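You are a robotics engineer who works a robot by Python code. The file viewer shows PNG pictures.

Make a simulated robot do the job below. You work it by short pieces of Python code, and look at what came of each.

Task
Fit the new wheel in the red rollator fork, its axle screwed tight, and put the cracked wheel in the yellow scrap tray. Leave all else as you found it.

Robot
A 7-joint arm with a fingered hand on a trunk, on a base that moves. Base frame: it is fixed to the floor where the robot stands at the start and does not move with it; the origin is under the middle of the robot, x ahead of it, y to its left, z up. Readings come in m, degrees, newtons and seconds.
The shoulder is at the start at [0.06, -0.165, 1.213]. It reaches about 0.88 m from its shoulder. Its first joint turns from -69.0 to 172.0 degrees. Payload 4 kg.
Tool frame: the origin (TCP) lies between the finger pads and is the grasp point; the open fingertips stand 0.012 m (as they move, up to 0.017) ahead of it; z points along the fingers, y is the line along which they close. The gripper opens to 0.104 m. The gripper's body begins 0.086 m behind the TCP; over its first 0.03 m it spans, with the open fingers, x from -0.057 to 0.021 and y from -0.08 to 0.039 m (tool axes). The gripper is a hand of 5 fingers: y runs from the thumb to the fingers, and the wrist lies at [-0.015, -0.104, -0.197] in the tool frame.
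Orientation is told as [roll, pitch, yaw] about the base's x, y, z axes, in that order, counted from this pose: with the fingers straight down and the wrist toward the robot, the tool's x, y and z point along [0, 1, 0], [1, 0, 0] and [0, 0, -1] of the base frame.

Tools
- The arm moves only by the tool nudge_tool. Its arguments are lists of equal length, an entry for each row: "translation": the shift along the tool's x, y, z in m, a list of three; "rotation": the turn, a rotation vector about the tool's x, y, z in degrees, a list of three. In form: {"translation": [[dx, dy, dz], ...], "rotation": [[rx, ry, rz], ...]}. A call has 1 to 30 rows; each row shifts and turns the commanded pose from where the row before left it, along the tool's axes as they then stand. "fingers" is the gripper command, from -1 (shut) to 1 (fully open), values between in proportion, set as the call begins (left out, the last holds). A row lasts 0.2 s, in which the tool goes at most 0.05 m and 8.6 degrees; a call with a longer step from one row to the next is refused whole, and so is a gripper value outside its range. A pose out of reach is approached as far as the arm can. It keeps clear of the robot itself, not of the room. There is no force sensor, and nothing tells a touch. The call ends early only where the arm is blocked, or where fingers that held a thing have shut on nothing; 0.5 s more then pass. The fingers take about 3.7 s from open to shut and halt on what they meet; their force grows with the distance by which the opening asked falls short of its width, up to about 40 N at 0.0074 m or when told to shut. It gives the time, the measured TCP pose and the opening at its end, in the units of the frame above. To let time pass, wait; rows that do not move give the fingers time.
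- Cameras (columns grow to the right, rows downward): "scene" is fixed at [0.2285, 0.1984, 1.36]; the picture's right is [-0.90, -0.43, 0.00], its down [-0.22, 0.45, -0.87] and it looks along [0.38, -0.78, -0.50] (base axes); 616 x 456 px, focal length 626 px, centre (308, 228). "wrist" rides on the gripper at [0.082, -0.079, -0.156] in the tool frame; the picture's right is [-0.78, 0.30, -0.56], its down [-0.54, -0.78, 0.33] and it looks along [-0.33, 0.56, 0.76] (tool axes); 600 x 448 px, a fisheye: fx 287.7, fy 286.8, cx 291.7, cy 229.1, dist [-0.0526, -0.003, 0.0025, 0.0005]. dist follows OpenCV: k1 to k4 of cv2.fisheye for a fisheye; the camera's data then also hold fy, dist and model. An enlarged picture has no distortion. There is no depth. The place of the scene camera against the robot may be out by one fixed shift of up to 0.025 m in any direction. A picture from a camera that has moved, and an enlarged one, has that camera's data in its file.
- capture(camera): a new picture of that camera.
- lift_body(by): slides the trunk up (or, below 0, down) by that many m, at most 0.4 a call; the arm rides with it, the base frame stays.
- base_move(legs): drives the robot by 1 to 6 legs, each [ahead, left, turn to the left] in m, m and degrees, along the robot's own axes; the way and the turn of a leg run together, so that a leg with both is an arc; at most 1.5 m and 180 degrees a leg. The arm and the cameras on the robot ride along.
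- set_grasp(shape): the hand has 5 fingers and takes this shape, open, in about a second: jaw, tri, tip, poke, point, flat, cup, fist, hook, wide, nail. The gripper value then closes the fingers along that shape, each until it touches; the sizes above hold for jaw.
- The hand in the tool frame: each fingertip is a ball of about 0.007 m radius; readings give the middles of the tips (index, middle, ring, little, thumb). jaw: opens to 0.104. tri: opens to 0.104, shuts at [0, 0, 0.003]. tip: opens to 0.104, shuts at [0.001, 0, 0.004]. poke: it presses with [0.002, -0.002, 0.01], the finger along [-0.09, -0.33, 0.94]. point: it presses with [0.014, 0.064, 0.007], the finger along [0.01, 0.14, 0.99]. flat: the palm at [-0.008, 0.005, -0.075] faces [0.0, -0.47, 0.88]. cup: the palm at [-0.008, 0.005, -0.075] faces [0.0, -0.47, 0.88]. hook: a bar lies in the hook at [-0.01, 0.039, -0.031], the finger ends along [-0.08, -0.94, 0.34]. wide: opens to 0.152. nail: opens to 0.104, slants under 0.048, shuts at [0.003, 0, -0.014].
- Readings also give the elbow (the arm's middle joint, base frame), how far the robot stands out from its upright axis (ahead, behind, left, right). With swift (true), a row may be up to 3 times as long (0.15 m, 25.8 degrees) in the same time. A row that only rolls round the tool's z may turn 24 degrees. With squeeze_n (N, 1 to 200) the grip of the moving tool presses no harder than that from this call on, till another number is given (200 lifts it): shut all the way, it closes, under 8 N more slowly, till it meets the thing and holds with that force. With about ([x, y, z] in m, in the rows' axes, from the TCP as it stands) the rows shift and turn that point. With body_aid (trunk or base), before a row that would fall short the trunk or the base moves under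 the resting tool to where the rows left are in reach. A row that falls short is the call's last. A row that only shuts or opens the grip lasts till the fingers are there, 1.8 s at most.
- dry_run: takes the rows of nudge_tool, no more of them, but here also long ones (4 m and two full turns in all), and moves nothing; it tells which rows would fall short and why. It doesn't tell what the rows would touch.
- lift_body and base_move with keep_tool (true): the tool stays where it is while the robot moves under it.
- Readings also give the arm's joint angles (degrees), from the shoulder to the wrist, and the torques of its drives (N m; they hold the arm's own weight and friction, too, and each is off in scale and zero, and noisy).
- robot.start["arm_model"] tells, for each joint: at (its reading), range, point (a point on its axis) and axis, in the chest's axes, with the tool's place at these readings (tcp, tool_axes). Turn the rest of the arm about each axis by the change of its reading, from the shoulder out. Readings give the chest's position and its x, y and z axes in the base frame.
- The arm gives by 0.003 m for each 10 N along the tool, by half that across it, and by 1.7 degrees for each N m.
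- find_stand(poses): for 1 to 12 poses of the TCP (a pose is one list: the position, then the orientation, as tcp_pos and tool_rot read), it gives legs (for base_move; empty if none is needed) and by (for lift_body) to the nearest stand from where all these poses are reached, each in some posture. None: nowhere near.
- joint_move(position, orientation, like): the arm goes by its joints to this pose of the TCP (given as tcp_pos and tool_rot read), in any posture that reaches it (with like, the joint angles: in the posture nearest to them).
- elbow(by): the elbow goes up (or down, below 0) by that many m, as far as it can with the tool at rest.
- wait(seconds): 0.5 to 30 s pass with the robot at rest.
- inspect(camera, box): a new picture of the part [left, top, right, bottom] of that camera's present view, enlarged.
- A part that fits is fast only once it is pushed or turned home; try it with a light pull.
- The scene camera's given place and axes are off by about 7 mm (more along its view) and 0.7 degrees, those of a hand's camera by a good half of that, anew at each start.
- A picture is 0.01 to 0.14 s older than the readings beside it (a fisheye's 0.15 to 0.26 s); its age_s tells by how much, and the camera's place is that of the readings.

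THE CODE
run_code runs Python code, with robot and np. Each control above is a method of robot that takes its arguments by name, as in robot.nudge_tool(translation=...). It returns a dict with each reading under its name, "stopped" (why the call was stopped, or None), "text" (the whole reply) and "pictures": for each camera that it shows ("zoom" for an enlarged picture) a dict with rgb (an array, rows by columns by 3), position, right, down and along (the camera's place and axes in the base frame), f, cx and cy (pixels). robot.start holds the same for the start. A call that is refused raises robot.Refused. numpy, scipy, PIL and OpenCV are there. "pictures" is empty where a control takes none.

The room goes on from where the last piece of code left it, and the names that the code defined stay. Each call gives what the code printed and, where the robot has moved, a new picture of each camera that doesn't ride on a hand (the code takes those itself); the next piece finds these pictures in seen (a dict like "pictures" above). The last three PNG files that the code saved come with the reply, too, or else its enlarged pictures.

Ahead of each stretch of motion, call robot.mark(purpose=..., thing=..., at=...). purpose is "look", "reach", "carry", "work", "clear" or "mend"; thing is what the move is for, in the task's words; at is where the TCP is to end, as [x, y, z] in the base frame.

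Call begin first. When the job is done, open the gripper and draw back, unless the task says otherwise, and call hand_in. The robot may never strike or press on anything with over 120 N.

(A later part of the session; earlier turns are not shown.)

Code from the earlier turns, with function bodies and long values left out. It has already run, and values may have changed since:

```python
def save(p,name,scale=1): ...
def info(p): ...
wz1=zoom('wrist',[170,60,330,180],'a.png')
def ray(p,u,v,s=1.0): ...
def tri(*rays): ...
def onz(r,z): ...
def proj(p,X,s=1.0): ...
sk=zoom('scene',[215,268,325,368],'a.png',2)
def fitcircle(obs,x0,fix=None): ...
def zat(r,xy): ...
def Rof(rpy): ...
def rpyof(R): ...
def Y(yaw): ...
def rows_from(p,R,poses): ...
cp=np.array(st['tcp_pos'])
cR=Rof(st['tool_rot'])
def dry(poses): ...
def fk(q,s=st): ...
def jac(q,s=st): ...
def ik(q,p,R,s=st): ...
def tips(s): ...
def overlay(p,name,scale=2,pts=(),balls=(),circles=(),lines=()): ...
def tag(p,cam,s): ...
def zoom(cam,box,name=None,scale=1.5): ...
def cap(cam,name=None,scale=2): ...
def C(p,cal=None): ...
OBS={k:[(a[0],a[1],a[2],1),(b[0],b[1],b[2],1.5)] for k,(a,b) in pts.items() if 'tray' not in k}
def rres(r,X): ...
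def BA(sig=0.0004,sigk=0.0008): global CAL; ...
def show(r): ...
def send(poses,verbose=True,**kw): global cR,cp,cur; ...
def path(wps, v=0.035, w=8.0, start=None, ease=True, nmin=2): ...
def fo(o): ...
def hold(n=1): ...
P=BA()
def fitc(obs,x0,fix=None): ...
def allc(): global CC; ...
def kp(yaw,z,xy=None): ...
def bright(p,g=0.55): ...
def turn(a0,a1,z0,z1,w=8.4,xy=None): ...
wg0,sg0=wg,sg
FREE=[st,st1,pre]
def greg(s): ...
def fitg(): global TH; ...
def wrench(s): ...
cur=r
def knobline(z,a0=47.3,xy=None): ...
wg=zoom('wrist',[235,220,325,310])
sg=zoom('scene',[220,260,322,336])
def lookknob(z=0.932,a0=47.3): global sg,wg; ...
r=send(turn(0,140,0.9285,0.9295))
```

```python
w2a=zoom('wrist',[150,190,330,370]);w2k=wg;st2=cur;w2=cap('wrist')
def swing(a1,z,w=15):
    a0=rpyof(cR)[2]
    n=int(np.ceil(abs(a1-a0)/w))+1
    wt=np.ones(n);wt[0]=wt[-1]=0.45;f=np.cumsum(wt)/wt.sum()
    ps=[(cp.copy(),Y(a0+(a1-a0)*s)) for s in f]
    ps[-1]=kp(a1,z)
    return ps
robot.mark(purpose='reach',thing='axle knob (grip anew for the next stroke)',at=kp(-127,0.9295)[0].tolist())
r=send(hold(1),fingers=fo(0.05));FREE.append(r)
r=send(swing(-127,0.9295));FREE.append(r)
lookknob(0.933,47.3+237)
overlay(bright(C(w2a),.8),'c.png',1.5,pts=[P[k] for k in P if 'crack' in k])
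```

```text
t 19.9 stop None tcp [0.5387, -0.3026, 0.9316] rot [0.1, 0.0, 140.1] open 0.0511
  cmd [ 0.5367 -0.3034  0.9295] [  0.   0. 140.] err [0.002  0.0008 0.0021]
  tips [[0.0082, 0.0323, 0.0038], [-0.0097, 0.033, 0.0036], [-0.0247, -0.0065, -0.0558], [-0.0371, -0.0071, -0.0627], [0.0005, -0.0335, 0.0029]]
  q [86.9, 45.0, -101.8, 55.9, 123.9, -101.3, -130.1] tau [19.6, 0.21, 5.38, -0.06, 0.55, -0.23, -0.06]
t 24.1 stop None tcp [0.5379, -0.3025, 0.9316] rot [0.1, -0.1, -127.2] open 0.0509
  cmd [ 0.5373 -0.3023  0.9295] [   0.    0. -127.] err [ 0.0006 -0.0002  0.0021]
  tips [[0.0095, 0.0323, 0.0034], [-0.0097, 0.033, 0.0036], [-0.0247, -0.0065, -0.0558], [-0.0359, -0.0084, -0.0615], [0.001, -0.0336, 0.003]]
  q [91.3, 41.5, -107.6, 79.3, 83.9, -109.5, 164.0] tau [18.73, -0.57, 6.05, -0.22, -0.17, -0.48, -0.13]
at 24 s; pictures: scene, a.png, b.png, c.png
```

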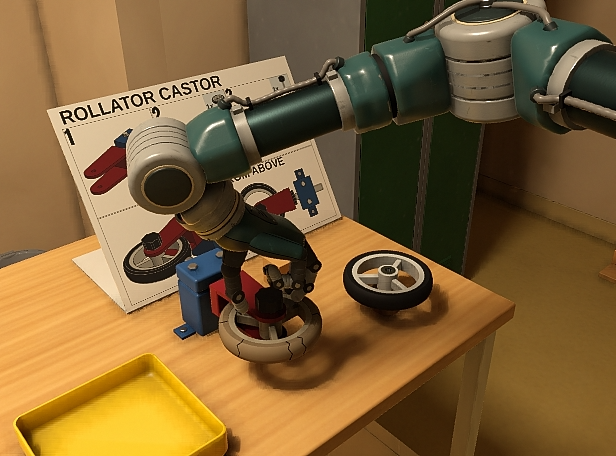

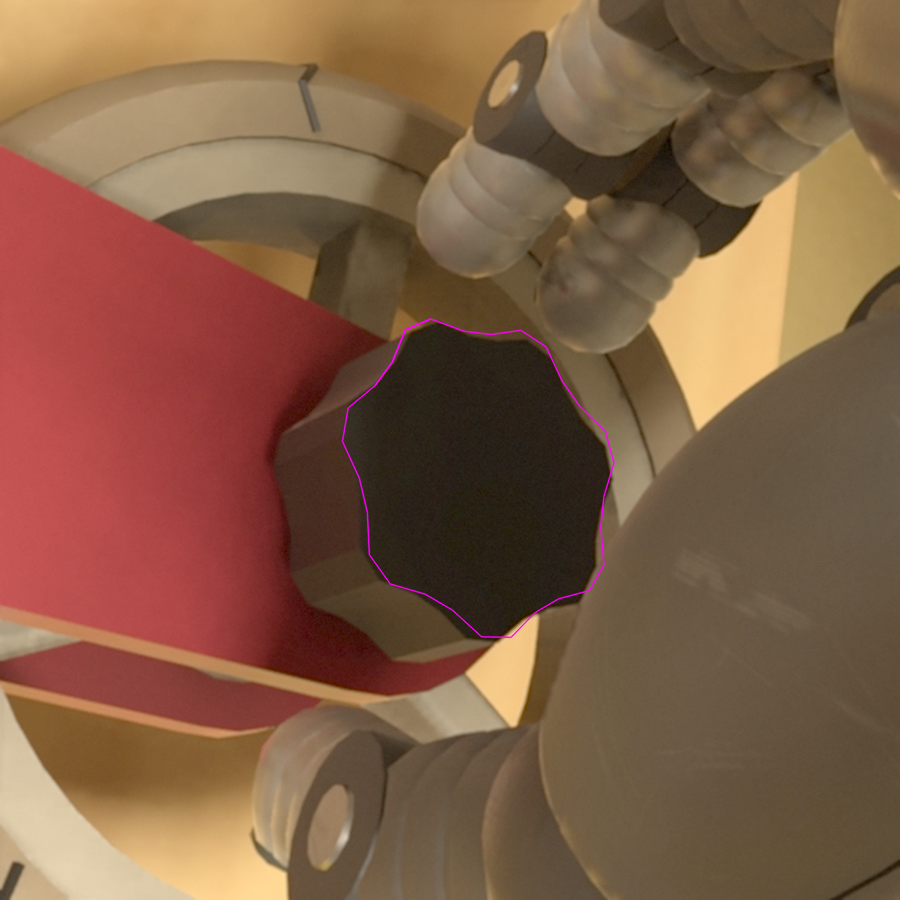

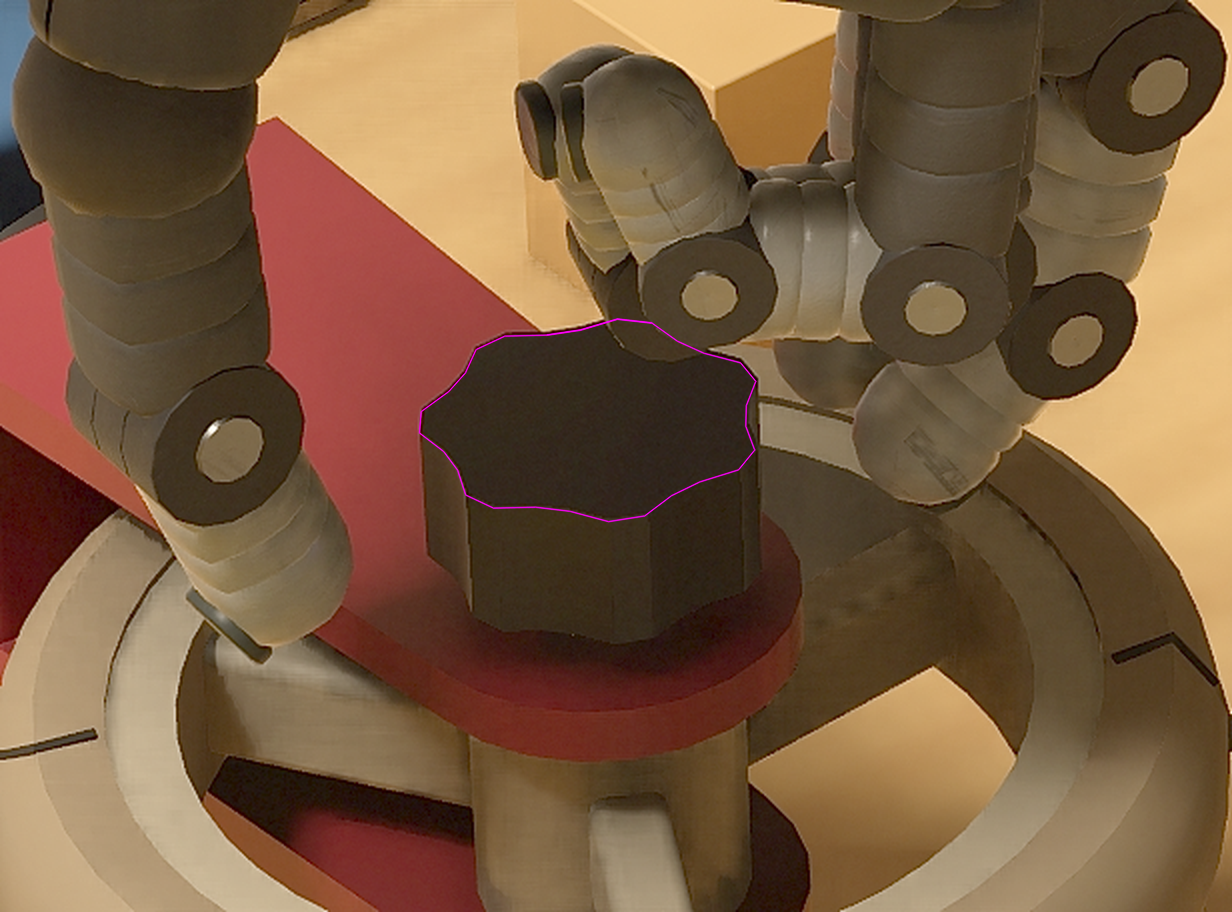

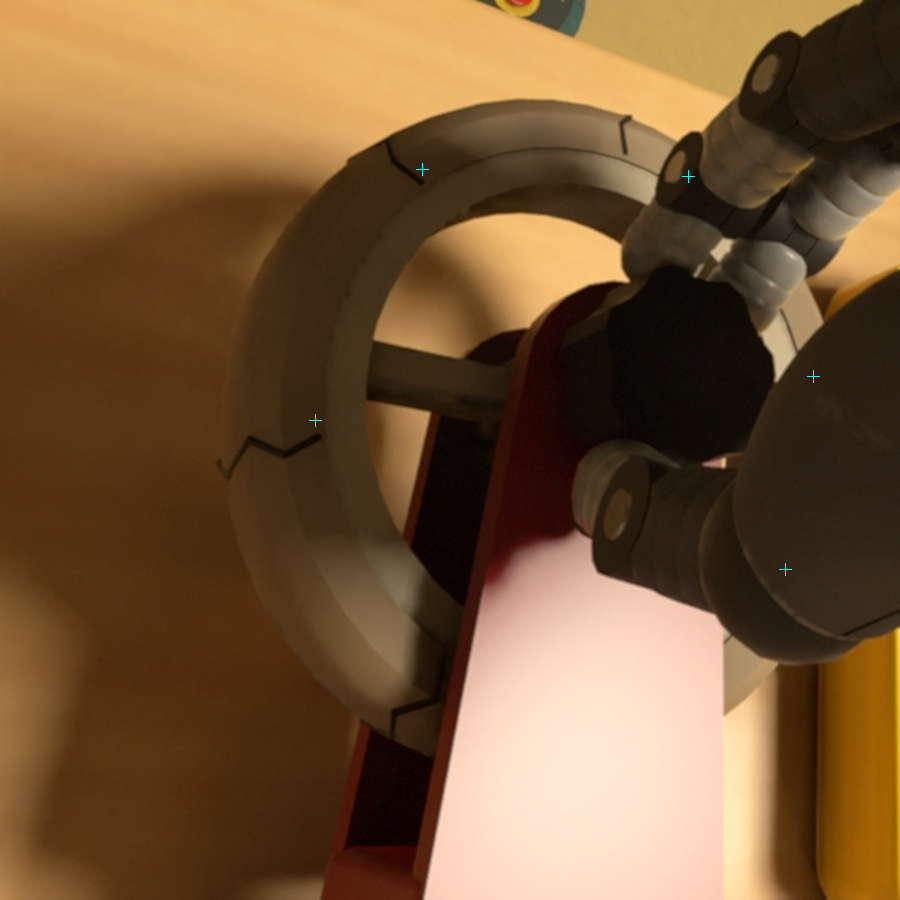

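```python
w3k=wg
OBS['crackE'].append((w2a,424,183,1.5));OBS['crackF']+=[(w2a,321,437,1.5),(w3k,317,131,1.5),(wg0,427,154,1.5)]
OBS['crackD']=[(sk,864,629,2),(wz1,222,511,1.5),(w2a,626,153,1.5)]
P=BA();allc()
cp=cp+np.array([0.0011,0.0002,0.0021])
robot.mark(purpose='work',thing='axle knob (unscrew)',at=kp(130,0.935)[0].tolist())
r=send(hold(1),fingers=-1,squeeze_n=10)
AXY=np.array([0.5372,-0.3027])
r=send(turn(-127,130,0.9316,0.9327,w=8.57)[:-1][0:30] if False else [kp(-127+257*f,0.9316+0.0011*f) for f in np.arange(1,31)/30]);wrench(r)
r=send([kp(130,0.9345),kp(130,0.9357)]);wrench(r)
lookknob(0.934,47.3+237+257)
```

```text
cal [-0.015   0.0004 -0.0189  0.0009  0.0016  0.0082  0.0041  0.0024 -0.0029 -0.0068  0.0098  0.0017] cost 85.41338426140562
knob [ 0.5368 -0.3027  0.9316] [0.0011, 0.0014, 0.0006]
boltL [ 0.6686 -0.3355  0.9183] [0.0004, 0.0002, 0.0003]
boltR [ 0.6515 -0.3762  0.918 ] [0.0001, 0.0001, 0.0002]
forkL [ 0.6306 -0.3155  0.912 ] [0.0005, 0.0003, 0.0004]
forkR [ 0.6095 -0.3624  0.9122] [0.0003, 0.0002, 0.0001]
blockhole [ 0.6144 -0.4775  0.865 ] [0.0005, 0.0002, 0.0005]
blk_nearL [ 0.6042 -0.4519  0.8645] [0.0005, 0.0003, 0.0002]
blk_nearR [ 0.5884 -0.4875  0.8646] [0.0002, 0.0003, 0.0003]
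blk_farL [ 0.6402 -0.4673  0.8646] [0.0005, 0.0004, 0.0002]
blk_nearLbot [ 0.6038 -0.452   0.8235] [0.0013, 0.0012, 0.0003]
newhub [ 0.4482 -0.4813  0.8858] [0.0, 0.0]
crackA [ 0.5788 -0.2734  0.9017] [0.0004, 0.0002, 0.0006]
crackB [ 0.5448 -0.2526  0.9018] [0.0003, 0.0001, 0.0003]
crackC [ 0.4986 -0.2697  0.9015] [0.0002, 0.0003, 0.0003]
crackE [ 0.4923 -0.3271  0.9016] [0.0003, 0.0004, 0.0002, 0.0004]
crackF [ 0.5314 -0.3537  0.9025] [0.0005, 0.0006, 0.0005, 0.0013, 0.0026, 0.0009]
crackD [ 0.4907 -0.2828  0.9013] [0.0003, 0.0004, 0.0003]
[0.001, 0.0003, 0.0009, 0.0013, 0.0017, 0.0017, 0.0008, 0.0007, 0.0006, 0.0017, 0.0015]
newrim [ 0.4485 -0.4818  0.8808  0.0495] 0.0003
newrimin [ 0.4485 -0.4818  0.8803  0.0426] 0.0003
newbear [ 0.4483 -0.4815  0.8857  0.0104] 0.0002
newbore [ 0.4484 -0.4817  0.8855  0.0044] 0.0001
oldrim [ 0.5373 -0.3032  0.9009  0.0498] 0.0004
oldrimin [ 0.5372 -0.303   0.9003  0.0427] 0.0003
knob [ 0.5368 -0.3036  0.9317  0.0174] 0.001
t 26.0 stop None tcp [0.5381, -0.3028, 0.9314] rot [0.0, -0.1, -126.8] open 0.0297
  cmd [ 0.5384 -0.3021  0.9316] [   0.    0. -127.] err [-0.0003 -0.0007 -0.0002]
  tips [[0.0081, 0.0207, 0.0043], [-0.0086, 0.0217, 0.0038], [-0.0246, -0.0074, -0.0598], [-0.0366, -0.0065, -0.0657], [0.0001, -0.021, 0.003]]
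  q [91.2, 41.4, -107.5, 79.2, 83.8, -109.5, 163.6] tau [19.85, -1.13, 6.03, -0.31, -0.34, -0.3, -0.07]
t 32.4 stop None tcp [0.5374, -0.303, 0.932] rot [-0.1, -0.3, 130.2] open 0.0286
  cmd [ 0.5373 -0.3036  0.9327] [  0.   0. 130.] err [ 0.0001  0.0006 -0.0007]
  tips [[0.008, 0.019, 0.0041], [-0.0086, 0.0217, 0.0038], [-0.0261, -0.0056, -0.0657], [-0.0382, -0.0054, -0.0718], [0.0001, -0.021, 0.003]]
  q [89.2, 47.9, -106.1, 58.6, 129.9, -95.4, -123.2] tau [18.25, 0.02, 4.81, 0.01, 0.65, -0.67, -0.03]
dtau [-0.09  0.08 -0.8   0.41  0.11 -0.44  0.04] F on world [-2.2  0.2 -0.2] tool [1.6 1.6 0.2] M [0.06 0.01 0.02] sd [2.45 0.66 0.83 0.17 0.53 0.17]
t 33.0 stop None tcp [0.5375, -0.3033, 0.9325] rot [0.1, -0.3, 130.1] open 0.0279
  cmd [ 0.5373 -0.3036  0.9357] [  0.   0. 130.] err [ 0.0002  0.0003 -0.0032]
  tips [[0.008, 0.019, 0.0041], [-0.0077, 0.0205, 0.0036], [-0.0261, -0.0056, -0.0657], [-0.0382, -0.0054, -0.0718], [0.0001, -0.021, 0.003]]
  q [89.3, 47.8, -106.1, 58.5, 129.9, -95.5, -123.0] tau [21.22, 1.29, 5.8, -0.65, 0.4, -0.81, 0.02]
dtau [ 2.86  1.37  0.19 -0.24 -0.14 -0.58  0.09] F on world [-4.4 -1.6  5.4] tool [ 4.4  1.7 -5.4] M [-0.25 -0.78 -0.16] sd [2.46 0.66 0.83 0.17 0.53 0.17]
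at 33 s; pictures: scene, a.png, b.png
```

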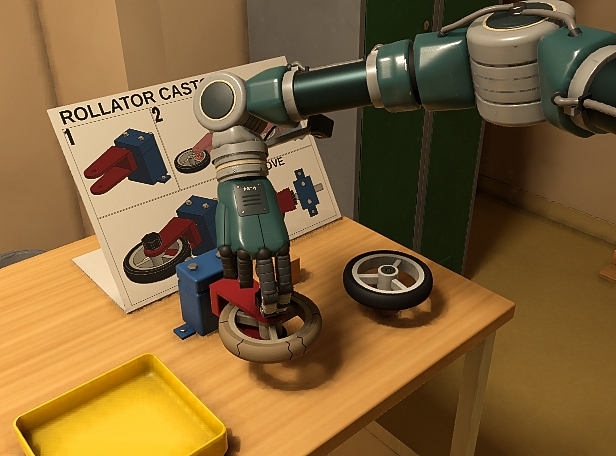

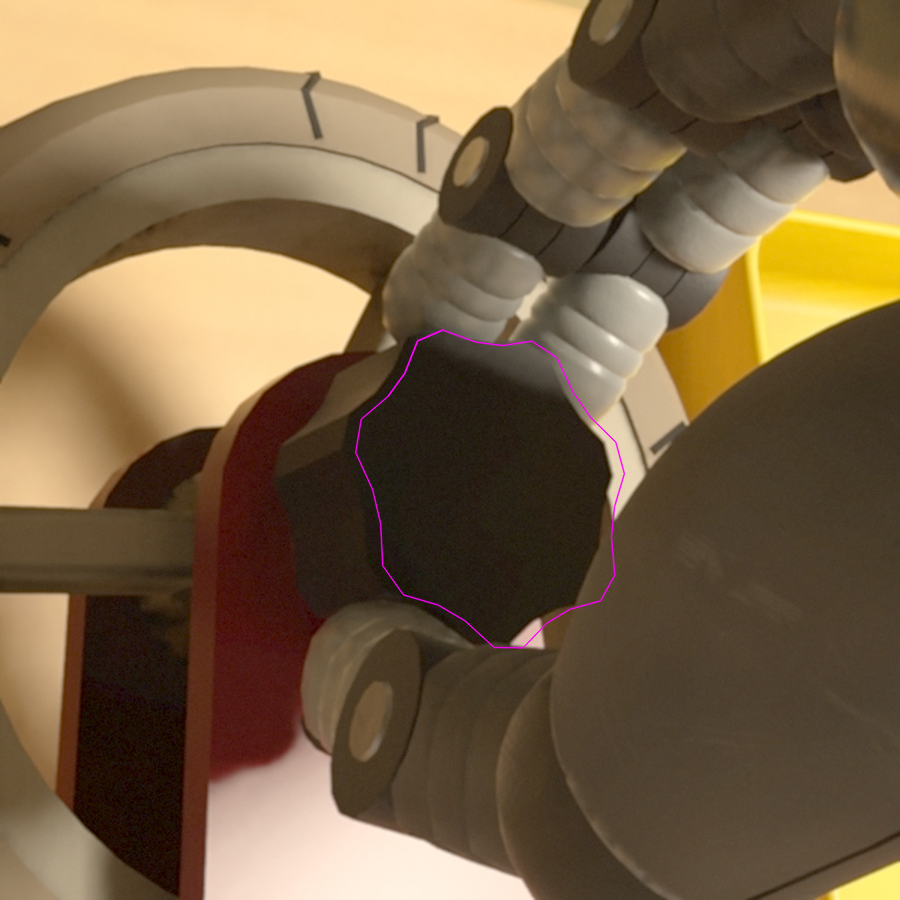

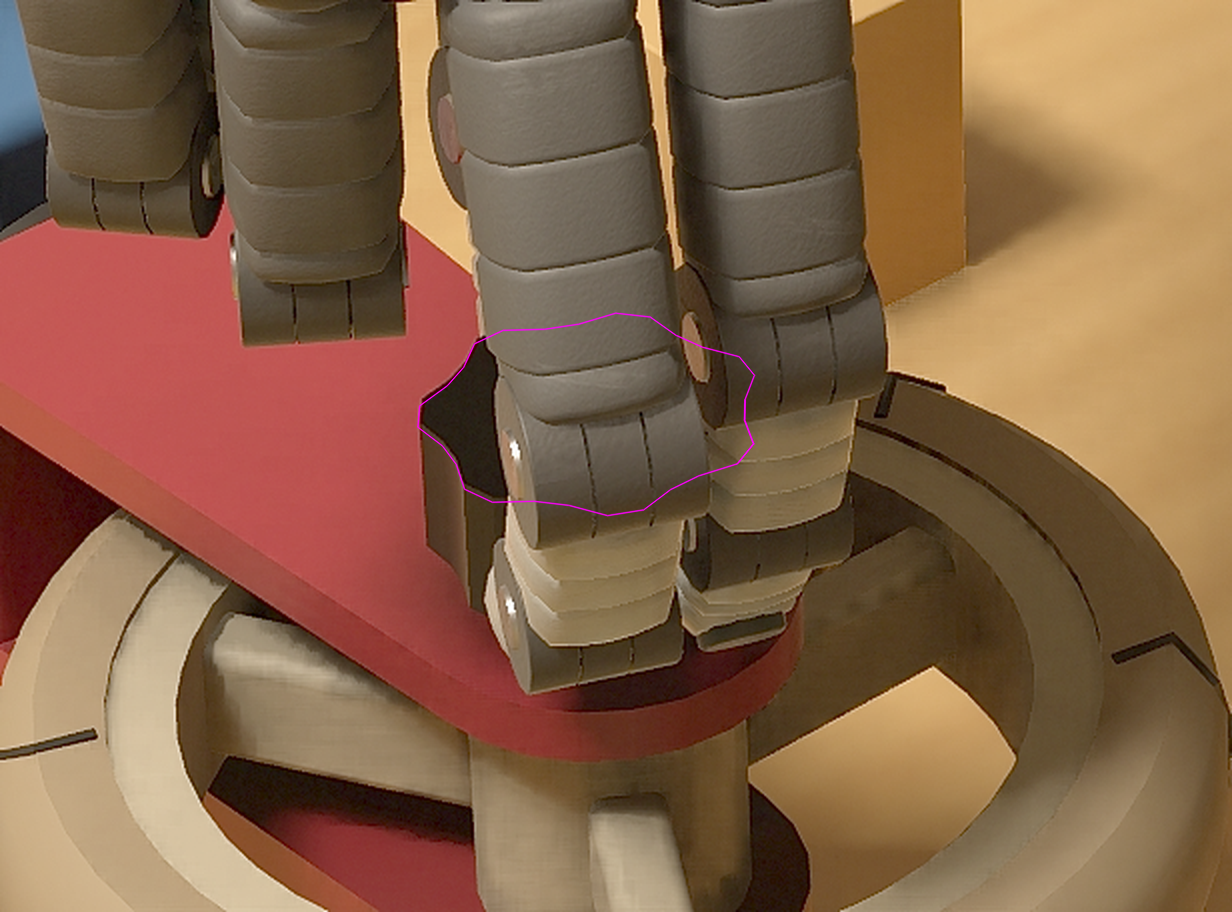

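```python
TOT=494
def unstroke():
    global TOT
    z=0.9295+TOT/360*0.0015
    robot.mark(purpose='reach',thing='axle knob (grip anew for the next stroke)',at=kp(-127,z)[0].tolist())
    r=send(hold(1),fingers=fo(0.047),verbose=False)
    r=send(swing(-127,z),verbose=False)
    if r['stopped']: return
    robot.mark(purpose='work',thing='axle knob (unscrew)',at=kp(130,z+0.004)[0].tolist())
    r=send(hold(1),fingers=-1,squeeze_n=10);z0=r['tcp_pos'][2]
    r=send([kp(-127+257*i/30,z+0.0011*i/30+0.001*max(0,i-27)) for i in range(1,31)]);wrench(r)
    TOT+=257
    print('rise',r['tcp_pos'][2]-z0,'TOT',TOT)
    return r['tcp_pos'][2]-z0
unstroke()
lookknob(0.932+TOT/360*0.0015,47.3+TOT)
```

```text
t 40.7 stop None tcp [0.5363, -0.3023, 0.9299] rot [0.1, 0.1, -126.9] open 0.0274
  cmd [ 0.538  -0.3024  0.9316] [   0.    0. -127.] err [-0.0017  0.0001 -0.0017]
  tips [[0.0088, 0.0198, 0.0041], [-0.009, 0.0192, 0.0037], [-0.0246, -0.0069, -0.0597], [-0.0359, -0.0074, -0.0673], [0.0002, -0.0222, 0.0022]]
  q [89.8, 41.7, -105.7, 79.4, 82.5, -110.1, 163.8] tau [20.11, -0.78, 6.28, 0.28, -0.06, -0.23, -0.11]
t 47.1 stop None tcp [0.5359, -0.3024, 0.9314] rot [-0.1, 0.0, 130.3] open 0.0271
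  cmd [ 0.5373 -0.3036  0.9357] [  0.   0. 130.] err [-0.0014  0.0012 -0.0043]
  tips [[0.0088, 0.0198, 0.0041], [-0.0082, 0.0195, 0.0036], [-0.0246, -0.0036, -0.0653], [-0.0374, -0.0059, -0.0699], [-0.0006, -0.0216, 0.0036]]
  q [89.5, 48.2, -105.8, 59.4, 129.4, -95.4, -122.5] tau [20.77, 0.82, 6.28, -1.35, 0.41, -0.88, 0.09]
dtau [ 2.48  0.93  0.61 -0.98 -0.13 -0.66  0.16] F on world [ 2.2 -3.   4.9] tool [ 0.3 -3.7 -4.9] M [0.07 0.67 0.16] sd [2.43 0.66 0.82 0.17 0.53 0.17]
rise 0.0015000000000000568 TOT 751
at 47 s; pictures: scene, a.png, b.png
```

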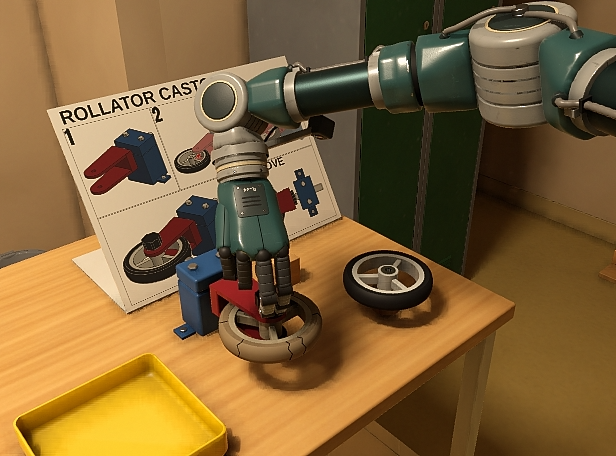

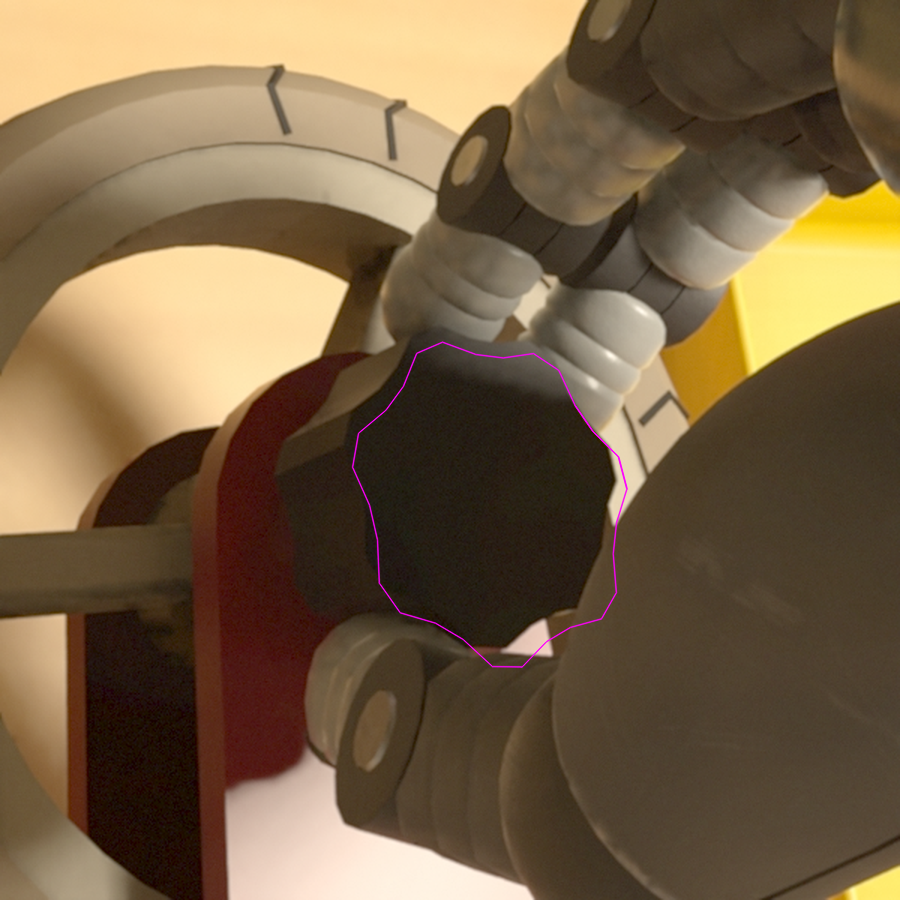

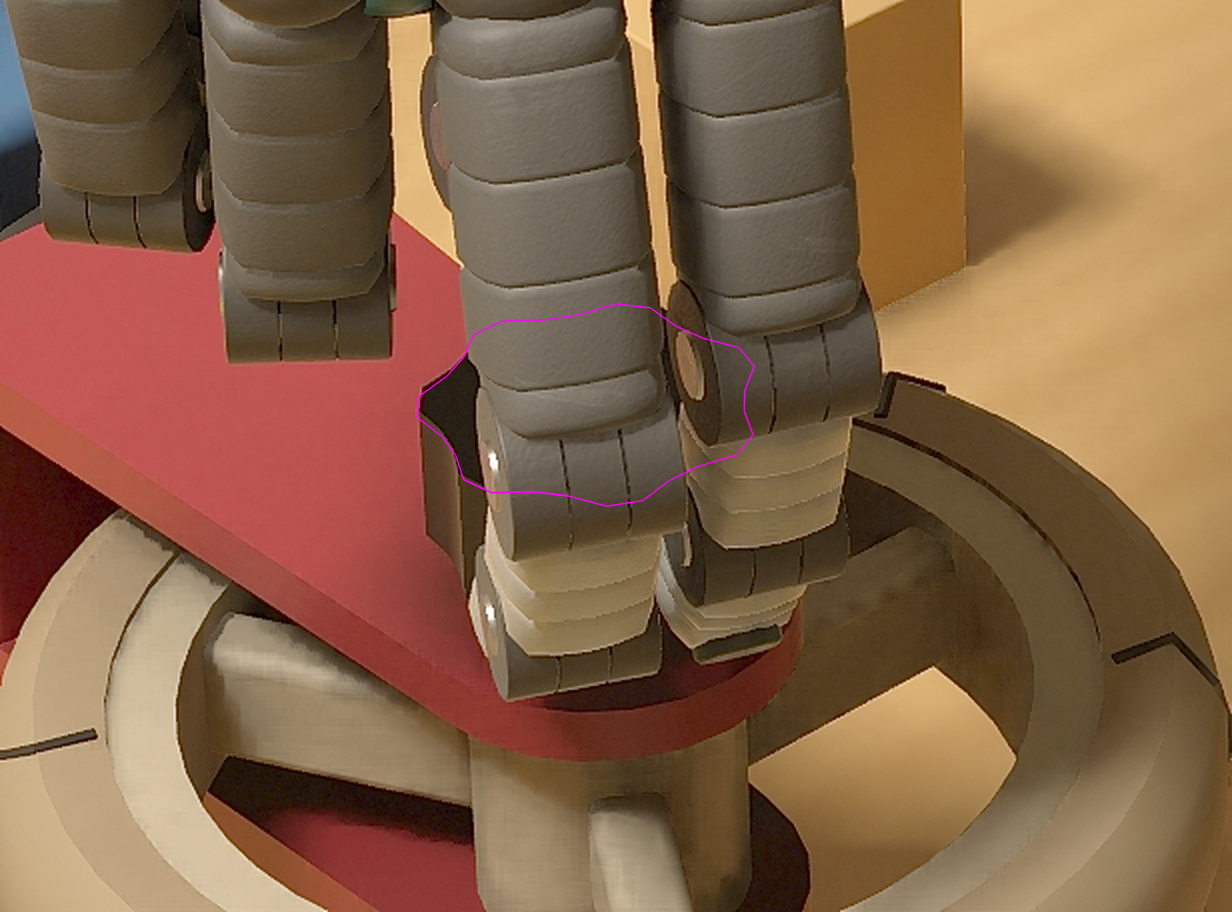

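```python
old=wg
wg=zoom('wrist',[215,200,345,330]);print(old['age_s'],wg['age_s'],np.abs(old['rgb'].astype(float)-wg['rgb']).mean(),old['position'],wg['position'])
overlay(bright(C(wg)),'a.png',1.5,lines=[knobline(0.9351,47.3+TOT)],pts=[P[k] for k in P if 'crack' in k])
for n in ['w1','w1a','w1b','w1k','wg0','w2a','w2k','w3k']: print(n,globals()[n]['age_s'],globals()[n]['position'])
```

```text
0.23 0.23 3.9801907407407406 [ 0.5241 -0.415   1.0878] [ 0.5241 -0.415   1.0878]
w1 0.239 [ 0.6093 -0.2218  1.1563]
w1a 0.239 [ 0.6093 -0.2218  1.1563]
w1b 0.239 [ 0.6093 -0.2218  1.1563]
w1k 0.239 [ 0.6093 -0.2218  1.1563]
wg0 0.227 [ 0.6389 -0.2509  1.0841]
w2a 0.233 [ 0.5461 -0.4166  1.0867]
w2k 0.233 [ 0.5461 -0.4166  1.0867]
w3k 0.243 [ 0.6504 -0.2885  1.0876]
at 47 s; pictures: a.png
```

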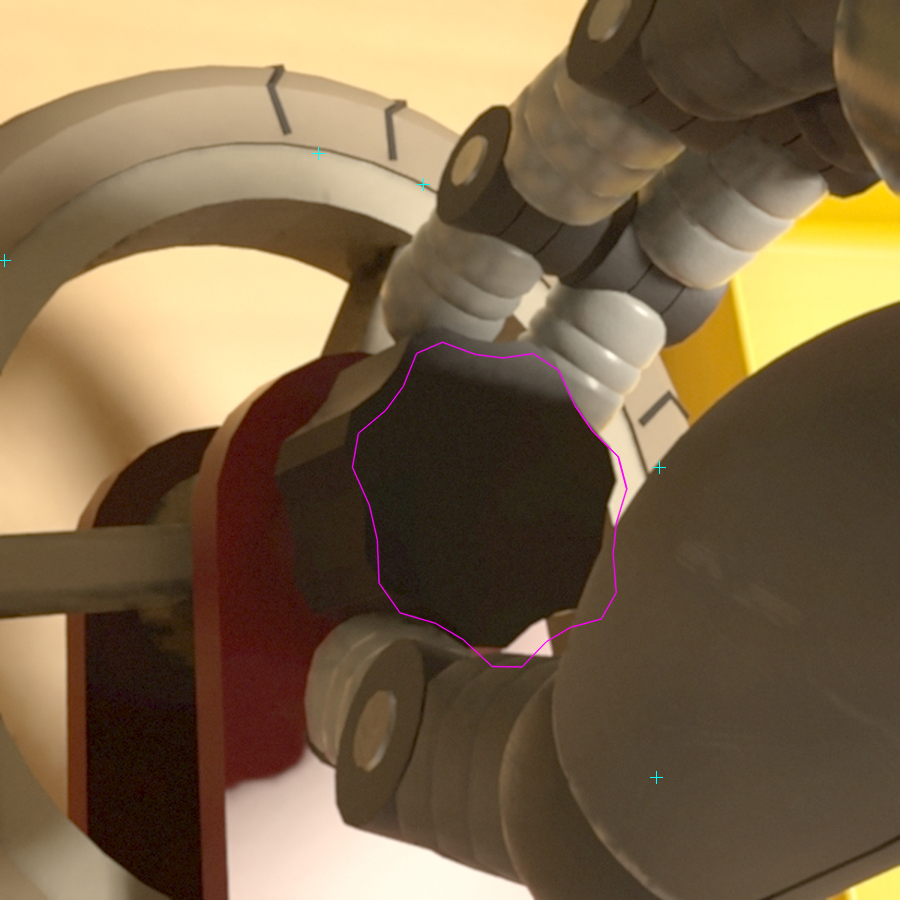

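```python
PICS=[]
def restpics():
    d=dict(s=cur,full=cap('wrist'),a=zoom('wrist',[150,190,330,370]),k=zoom('wrist',[215,200,345,330]),sk=zoom('scene',[220,260,322,336]))
    for n in ('boltR','blockhole','newhub'):
        uv=proj(C(d['full']),P[n])[0]
        if 50<uv[0]<550 and 50<uv[1]<398: d[n]=zoom('wrist',[uv[0]-50,uv[1]-50,uv[0]+50,uv[1]+50])
    PICS.append(d);return d
def unstroke():
    global TOT,cp
    z=0.9295+TOT/360*0.0015
    robot.mark(purpose='reach',thing='axle knob (grip anew for the next stroke)',at=kp(-127,z)[0].tolist())
    r=send(hold(1),fingers=fo(0.047));FREE.append(r);restpics()
    cp=cp+0.7*(np.array(r['tcp_pos'])-cp)
    r=send(swing(-127,z),verbose=False)
    if r['stopped']: return
    robot.mark(purpose='work',thing='axle knob (unscrew)',at=kp(130,z+0.004)[0].tolist())
    r=send(hold(1),fingers=-1,squeeze_n=10);z0=r['tcp_pos'][2];restpics()
    r=send([kp(-127+257*i/30,z+0.0011*i/30+0.001*max(0,i-27)) for i in range(1,31)]);wrench(r)
    TOT+=257
    print('rise',r['tcp_pos'][2]-z0,'TOT',TOT)
    return r['tcp_pos'][2]-z0
unstroke()
lookknob(0.932+TOT/360*0.0015,47.3+TOT)
overlay(bright(C(PICS[-1]['sk'])),'c.png',2,lines=[knobline(0.932+751/360*.0015,47.3+751)])
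```

```text
t 48.7 stop None tcp [0.5366, -0.3029, 0.9331] rot [0.0, 0.2, 130.2] open 0.0469
  cmd [ 0.5373 -0.3036  0.9357] [  0.   0. 130.] err [-0.0007  0.0007 -0.0026]
  tips [[0.0092, 0.0302, 0.0042], [-0.0081, 0.0311, 0.0038], [-0.0246, -0.0068, -0.0561], [-0.0366, -0.0079, -0.0618], [0.0001, -0.0305, 0.0033]]
  q [89.6, 48.0, -105.8, 59.2, 129.4, -95.5, -122.4] tau [18.84, -0.5, 5.6, -0.23, 0.64, -0.18, -0.09]
t 54.9 stop None tcp [0.5368, -0.3028, 0.9308] rot [0.0, 0.2, -126.8] open 0.0268
  cmd [ 0.538  -0.3024  0.9326] [   0.    0. -127.] err [-0.0012 -0.0004 -0.0018]
  tips [[0.0084, 0.0203, 0.004], [-0.0087, 0.0194, 0.0044], [-0.0245, -0.0066, -0.0593], [-0.0358, -0.008, -0.0664], [-0.0002, -0.02, 0.0031]]
  q [93.3, 41.2, -110.7, 79.7, 85.7, -107.6, 163.9] tau [19.94, -0.66, 5.83, -0.63, -0.21, -0.38, -0.12]
t 61.4 stop None tcp [0.5368, -0.3018, 0.933] rot [-0.3, -0.1, 130.2] open 0.0259
  cmd [ 0.5373 -0.3036  0.9367] [  0.   0. 130.] err [-0.0005  0.0018 -0.0037]
  tips [[0.0092, 0.0194, 0.0043], [-0.0091, 0.0188, 0.0027], [-0.0245, -0.0053, -0.0649], [-0.0372, -0.0047, -0.0701], [0.0008, -0.0222, 0.0026]]
  q [89.5, 48.2, -106.2, 59.7, 129.7, -94.8, -122.7] tau [20.23, 0.16, 5.92, -0.34, 0.89, -1.25, 0.03]
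dtau [ 1.96  0.28  0.24  0.04  0.35 -1.03  0.1 ] F on world [-0.6 -1.1  4.4] tool [ 1.1 -0.4 -4.5] M [0.15 0.54 0.2 ] sd [2.41 0.65 0.82 0.17 0.52 0.17]
rise 0.0022000000000000908 TOT 1008
at 61 s; pictures: scene, a.png, b.png, c.png
```

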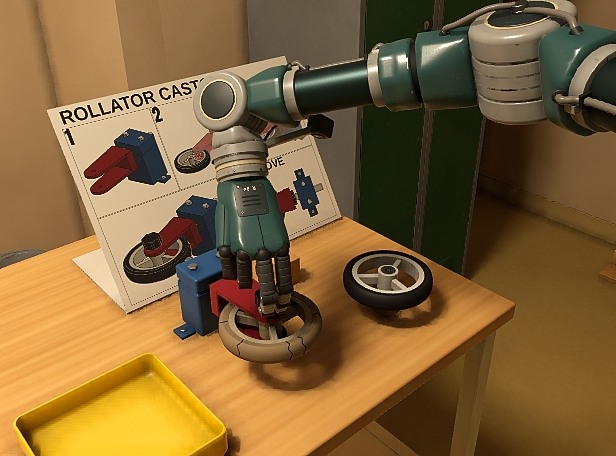

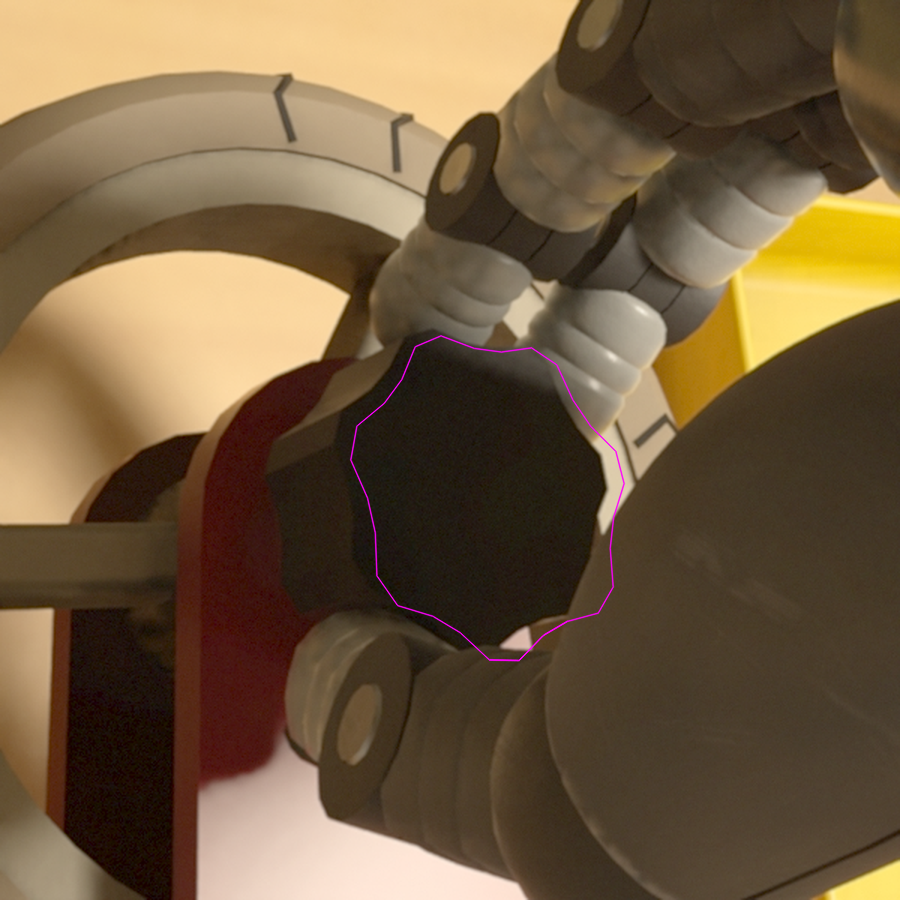

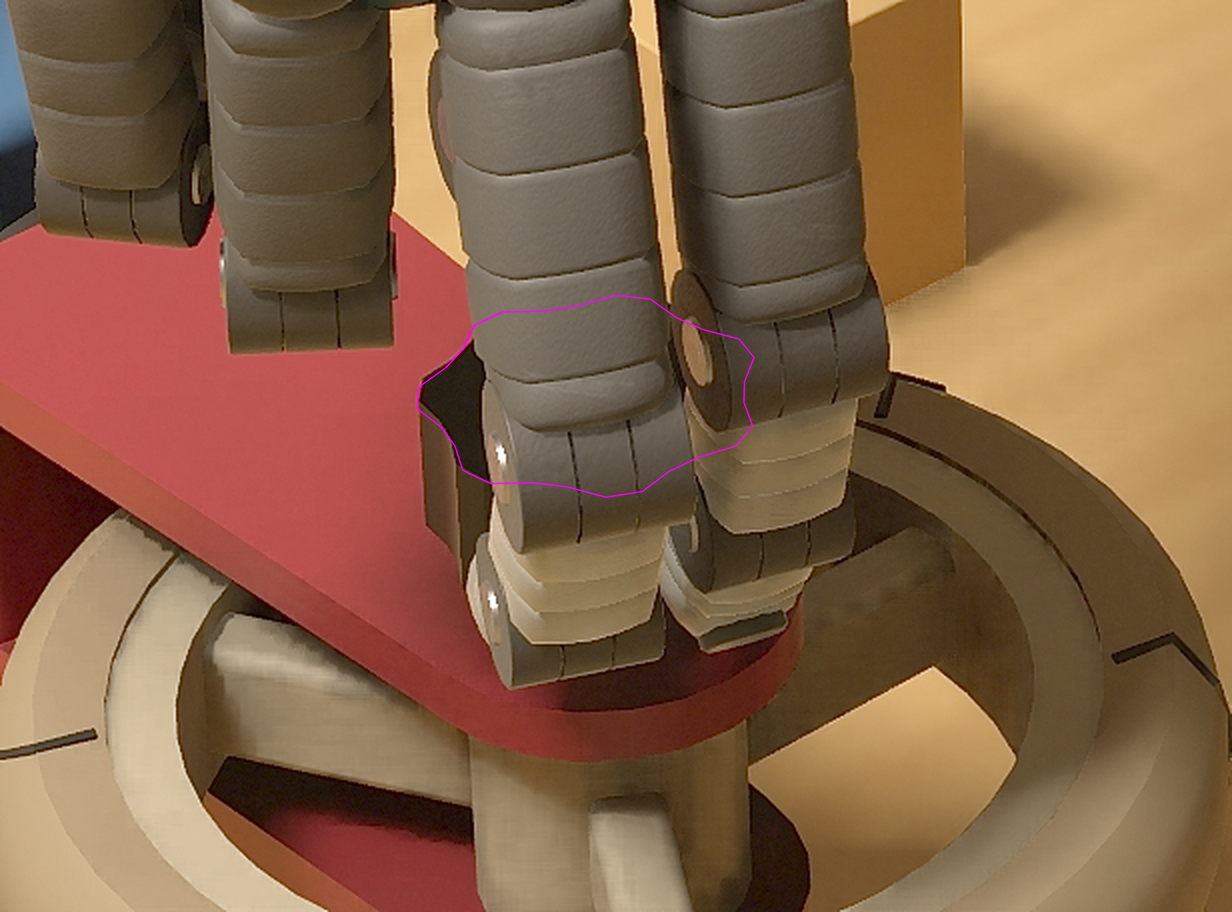

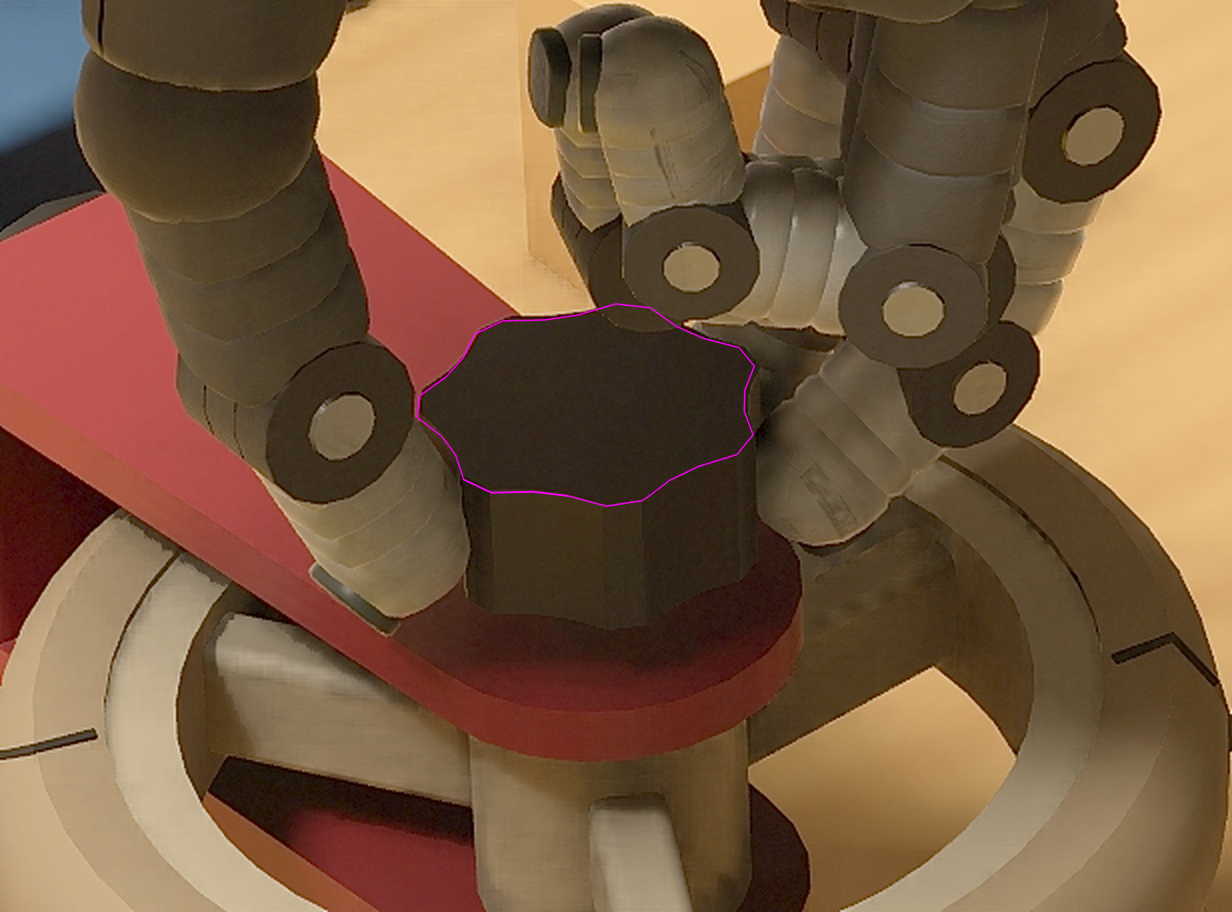

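```python
def unstroke():
    global TOT,cp
    z=0.9300+TOT/360*0.0015
    robot.mark(purpose='reach',thing='axle knob (grip anew for the next stroke)',at=kp(-127,z)[0].tolist())
    r=send(hold(1),fingers=fo(0.047));FREE.append(r);restpics()
    cp=cp+0.8*(np.array(r['tcp_pos'])-cp)
    r=send(swing(-127,z),verbose=False)
    if r['stopped']: return
    robot.mark(purpose='work',thing='axle knob (unscrew)',at=kp(130,z+0.004)[0].tolist())
    r=send(hold(1),fingers=-1,squeeze_n=10);z0=r['tcp_pos'][2];restpics()
    r=send([kp(-127+257*i/30,z+0.0011*i/30+0.001*max(0,i-27)) for i in range(1,31)]);wrench(r)
    TOT+=257
    print('rise',r['tcp_pos'][2]-z0,'TOT',TOT)
    return r['tcp_pos'][2]-z0
unstroke()
lookknob(0.932+TOT/360*0.0015,47.3+TOT)
overlay(bright(C(PICS[-1]['sk'])),'c.png',2,lines=[knobline(0.932+(TOT-257)/360*.0015,47.3+TOT-257)])
```

```text
t 63.1 stop None tcp [0.5357, -0.3024, 0.9347] rot [0.0, 0.2, 130.1] open 0.0454
  cmd [ 0.5373 -0.3036  0.9367] [  0.   0. 130.] err [-0.0016  0.0012 -0.002 ]
  tips [[0.0091, 0.0305, 0.004], [-0.0084, 0.0297, 0.0034], [-0.025, -0.0059, -0.056], [-0.0363, -0.0088, -0.062], [-0.0005, -0.0301, 0.0033]]
  q [89.7, 48.1, -106.3, 59.5, 129.6, -95.0, -122.4] tau [19.07, -0.19, 5.54, -0.41, 0.62, -0.14, -0.08]
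t 68.9 stop None tcp [0.5378, -0.3034, 0.933] rot [0.0, 0.0, -126.8] open 0.0253
  cmd [ 0.538  -0.3024  0.9342] [   0.    0. -127.] err [-0.0002 -0.001  -0.0012]
  tips [[0.0087, 0.0188, 0.0041], [-0.0085, 0.0198, 0.0043], [-0.0249, -0.0078, -0.0587], [-0.0365, -0.0068, -0.066], [0.0005, -0.0221, 0.0027]]
  q [88.7, 42.3, -102.8, 79.4, 81.0, -111.9, 163.2] tau [19.43, -0.06, 5.75, 0.56, -0.21, -0.43, -0.09]
t 75.3 stop None tcp [0.5347, -0.3036, 0.9349] rot [-0.4, -0.1, 130.5] open 0.0237
  cmd [ 0.5373 -0.3036  0.9383] [  0.   0. 130.] err [-0.0026 -0.     -0.0034]
  tips [[0.0088, 0.0199, 0.0043], [-0.0094, 0.0209, 0.004], [-0.0247, -0.0044, -0.0666], [-0.0368, -0.0047, -0.0706], [-0.0006, -0.0218, 0.003]]
  q [90.1, 48.0, -107.0, 58.9, 130.3, -95.2, -123.4] tau [21.16, -0.63, 5.95, -1.14, 0.3, -0.02, -0.07]
dtau [ 2.83 -0.39  0.33 -0.68 -0.24  0.21 -0.  ] F on world [ 3.4 -0.9  2.4] tool [-2.  -2.9 -2.4] M [-0.23  0.26  0.15] sd [2.45 0.66 0.82 0.17 0.53 0.17]
rise 0.0018999999999999018 TOT 1265
at 75 s; pictures: scene, a.png, b.png, c.png
```

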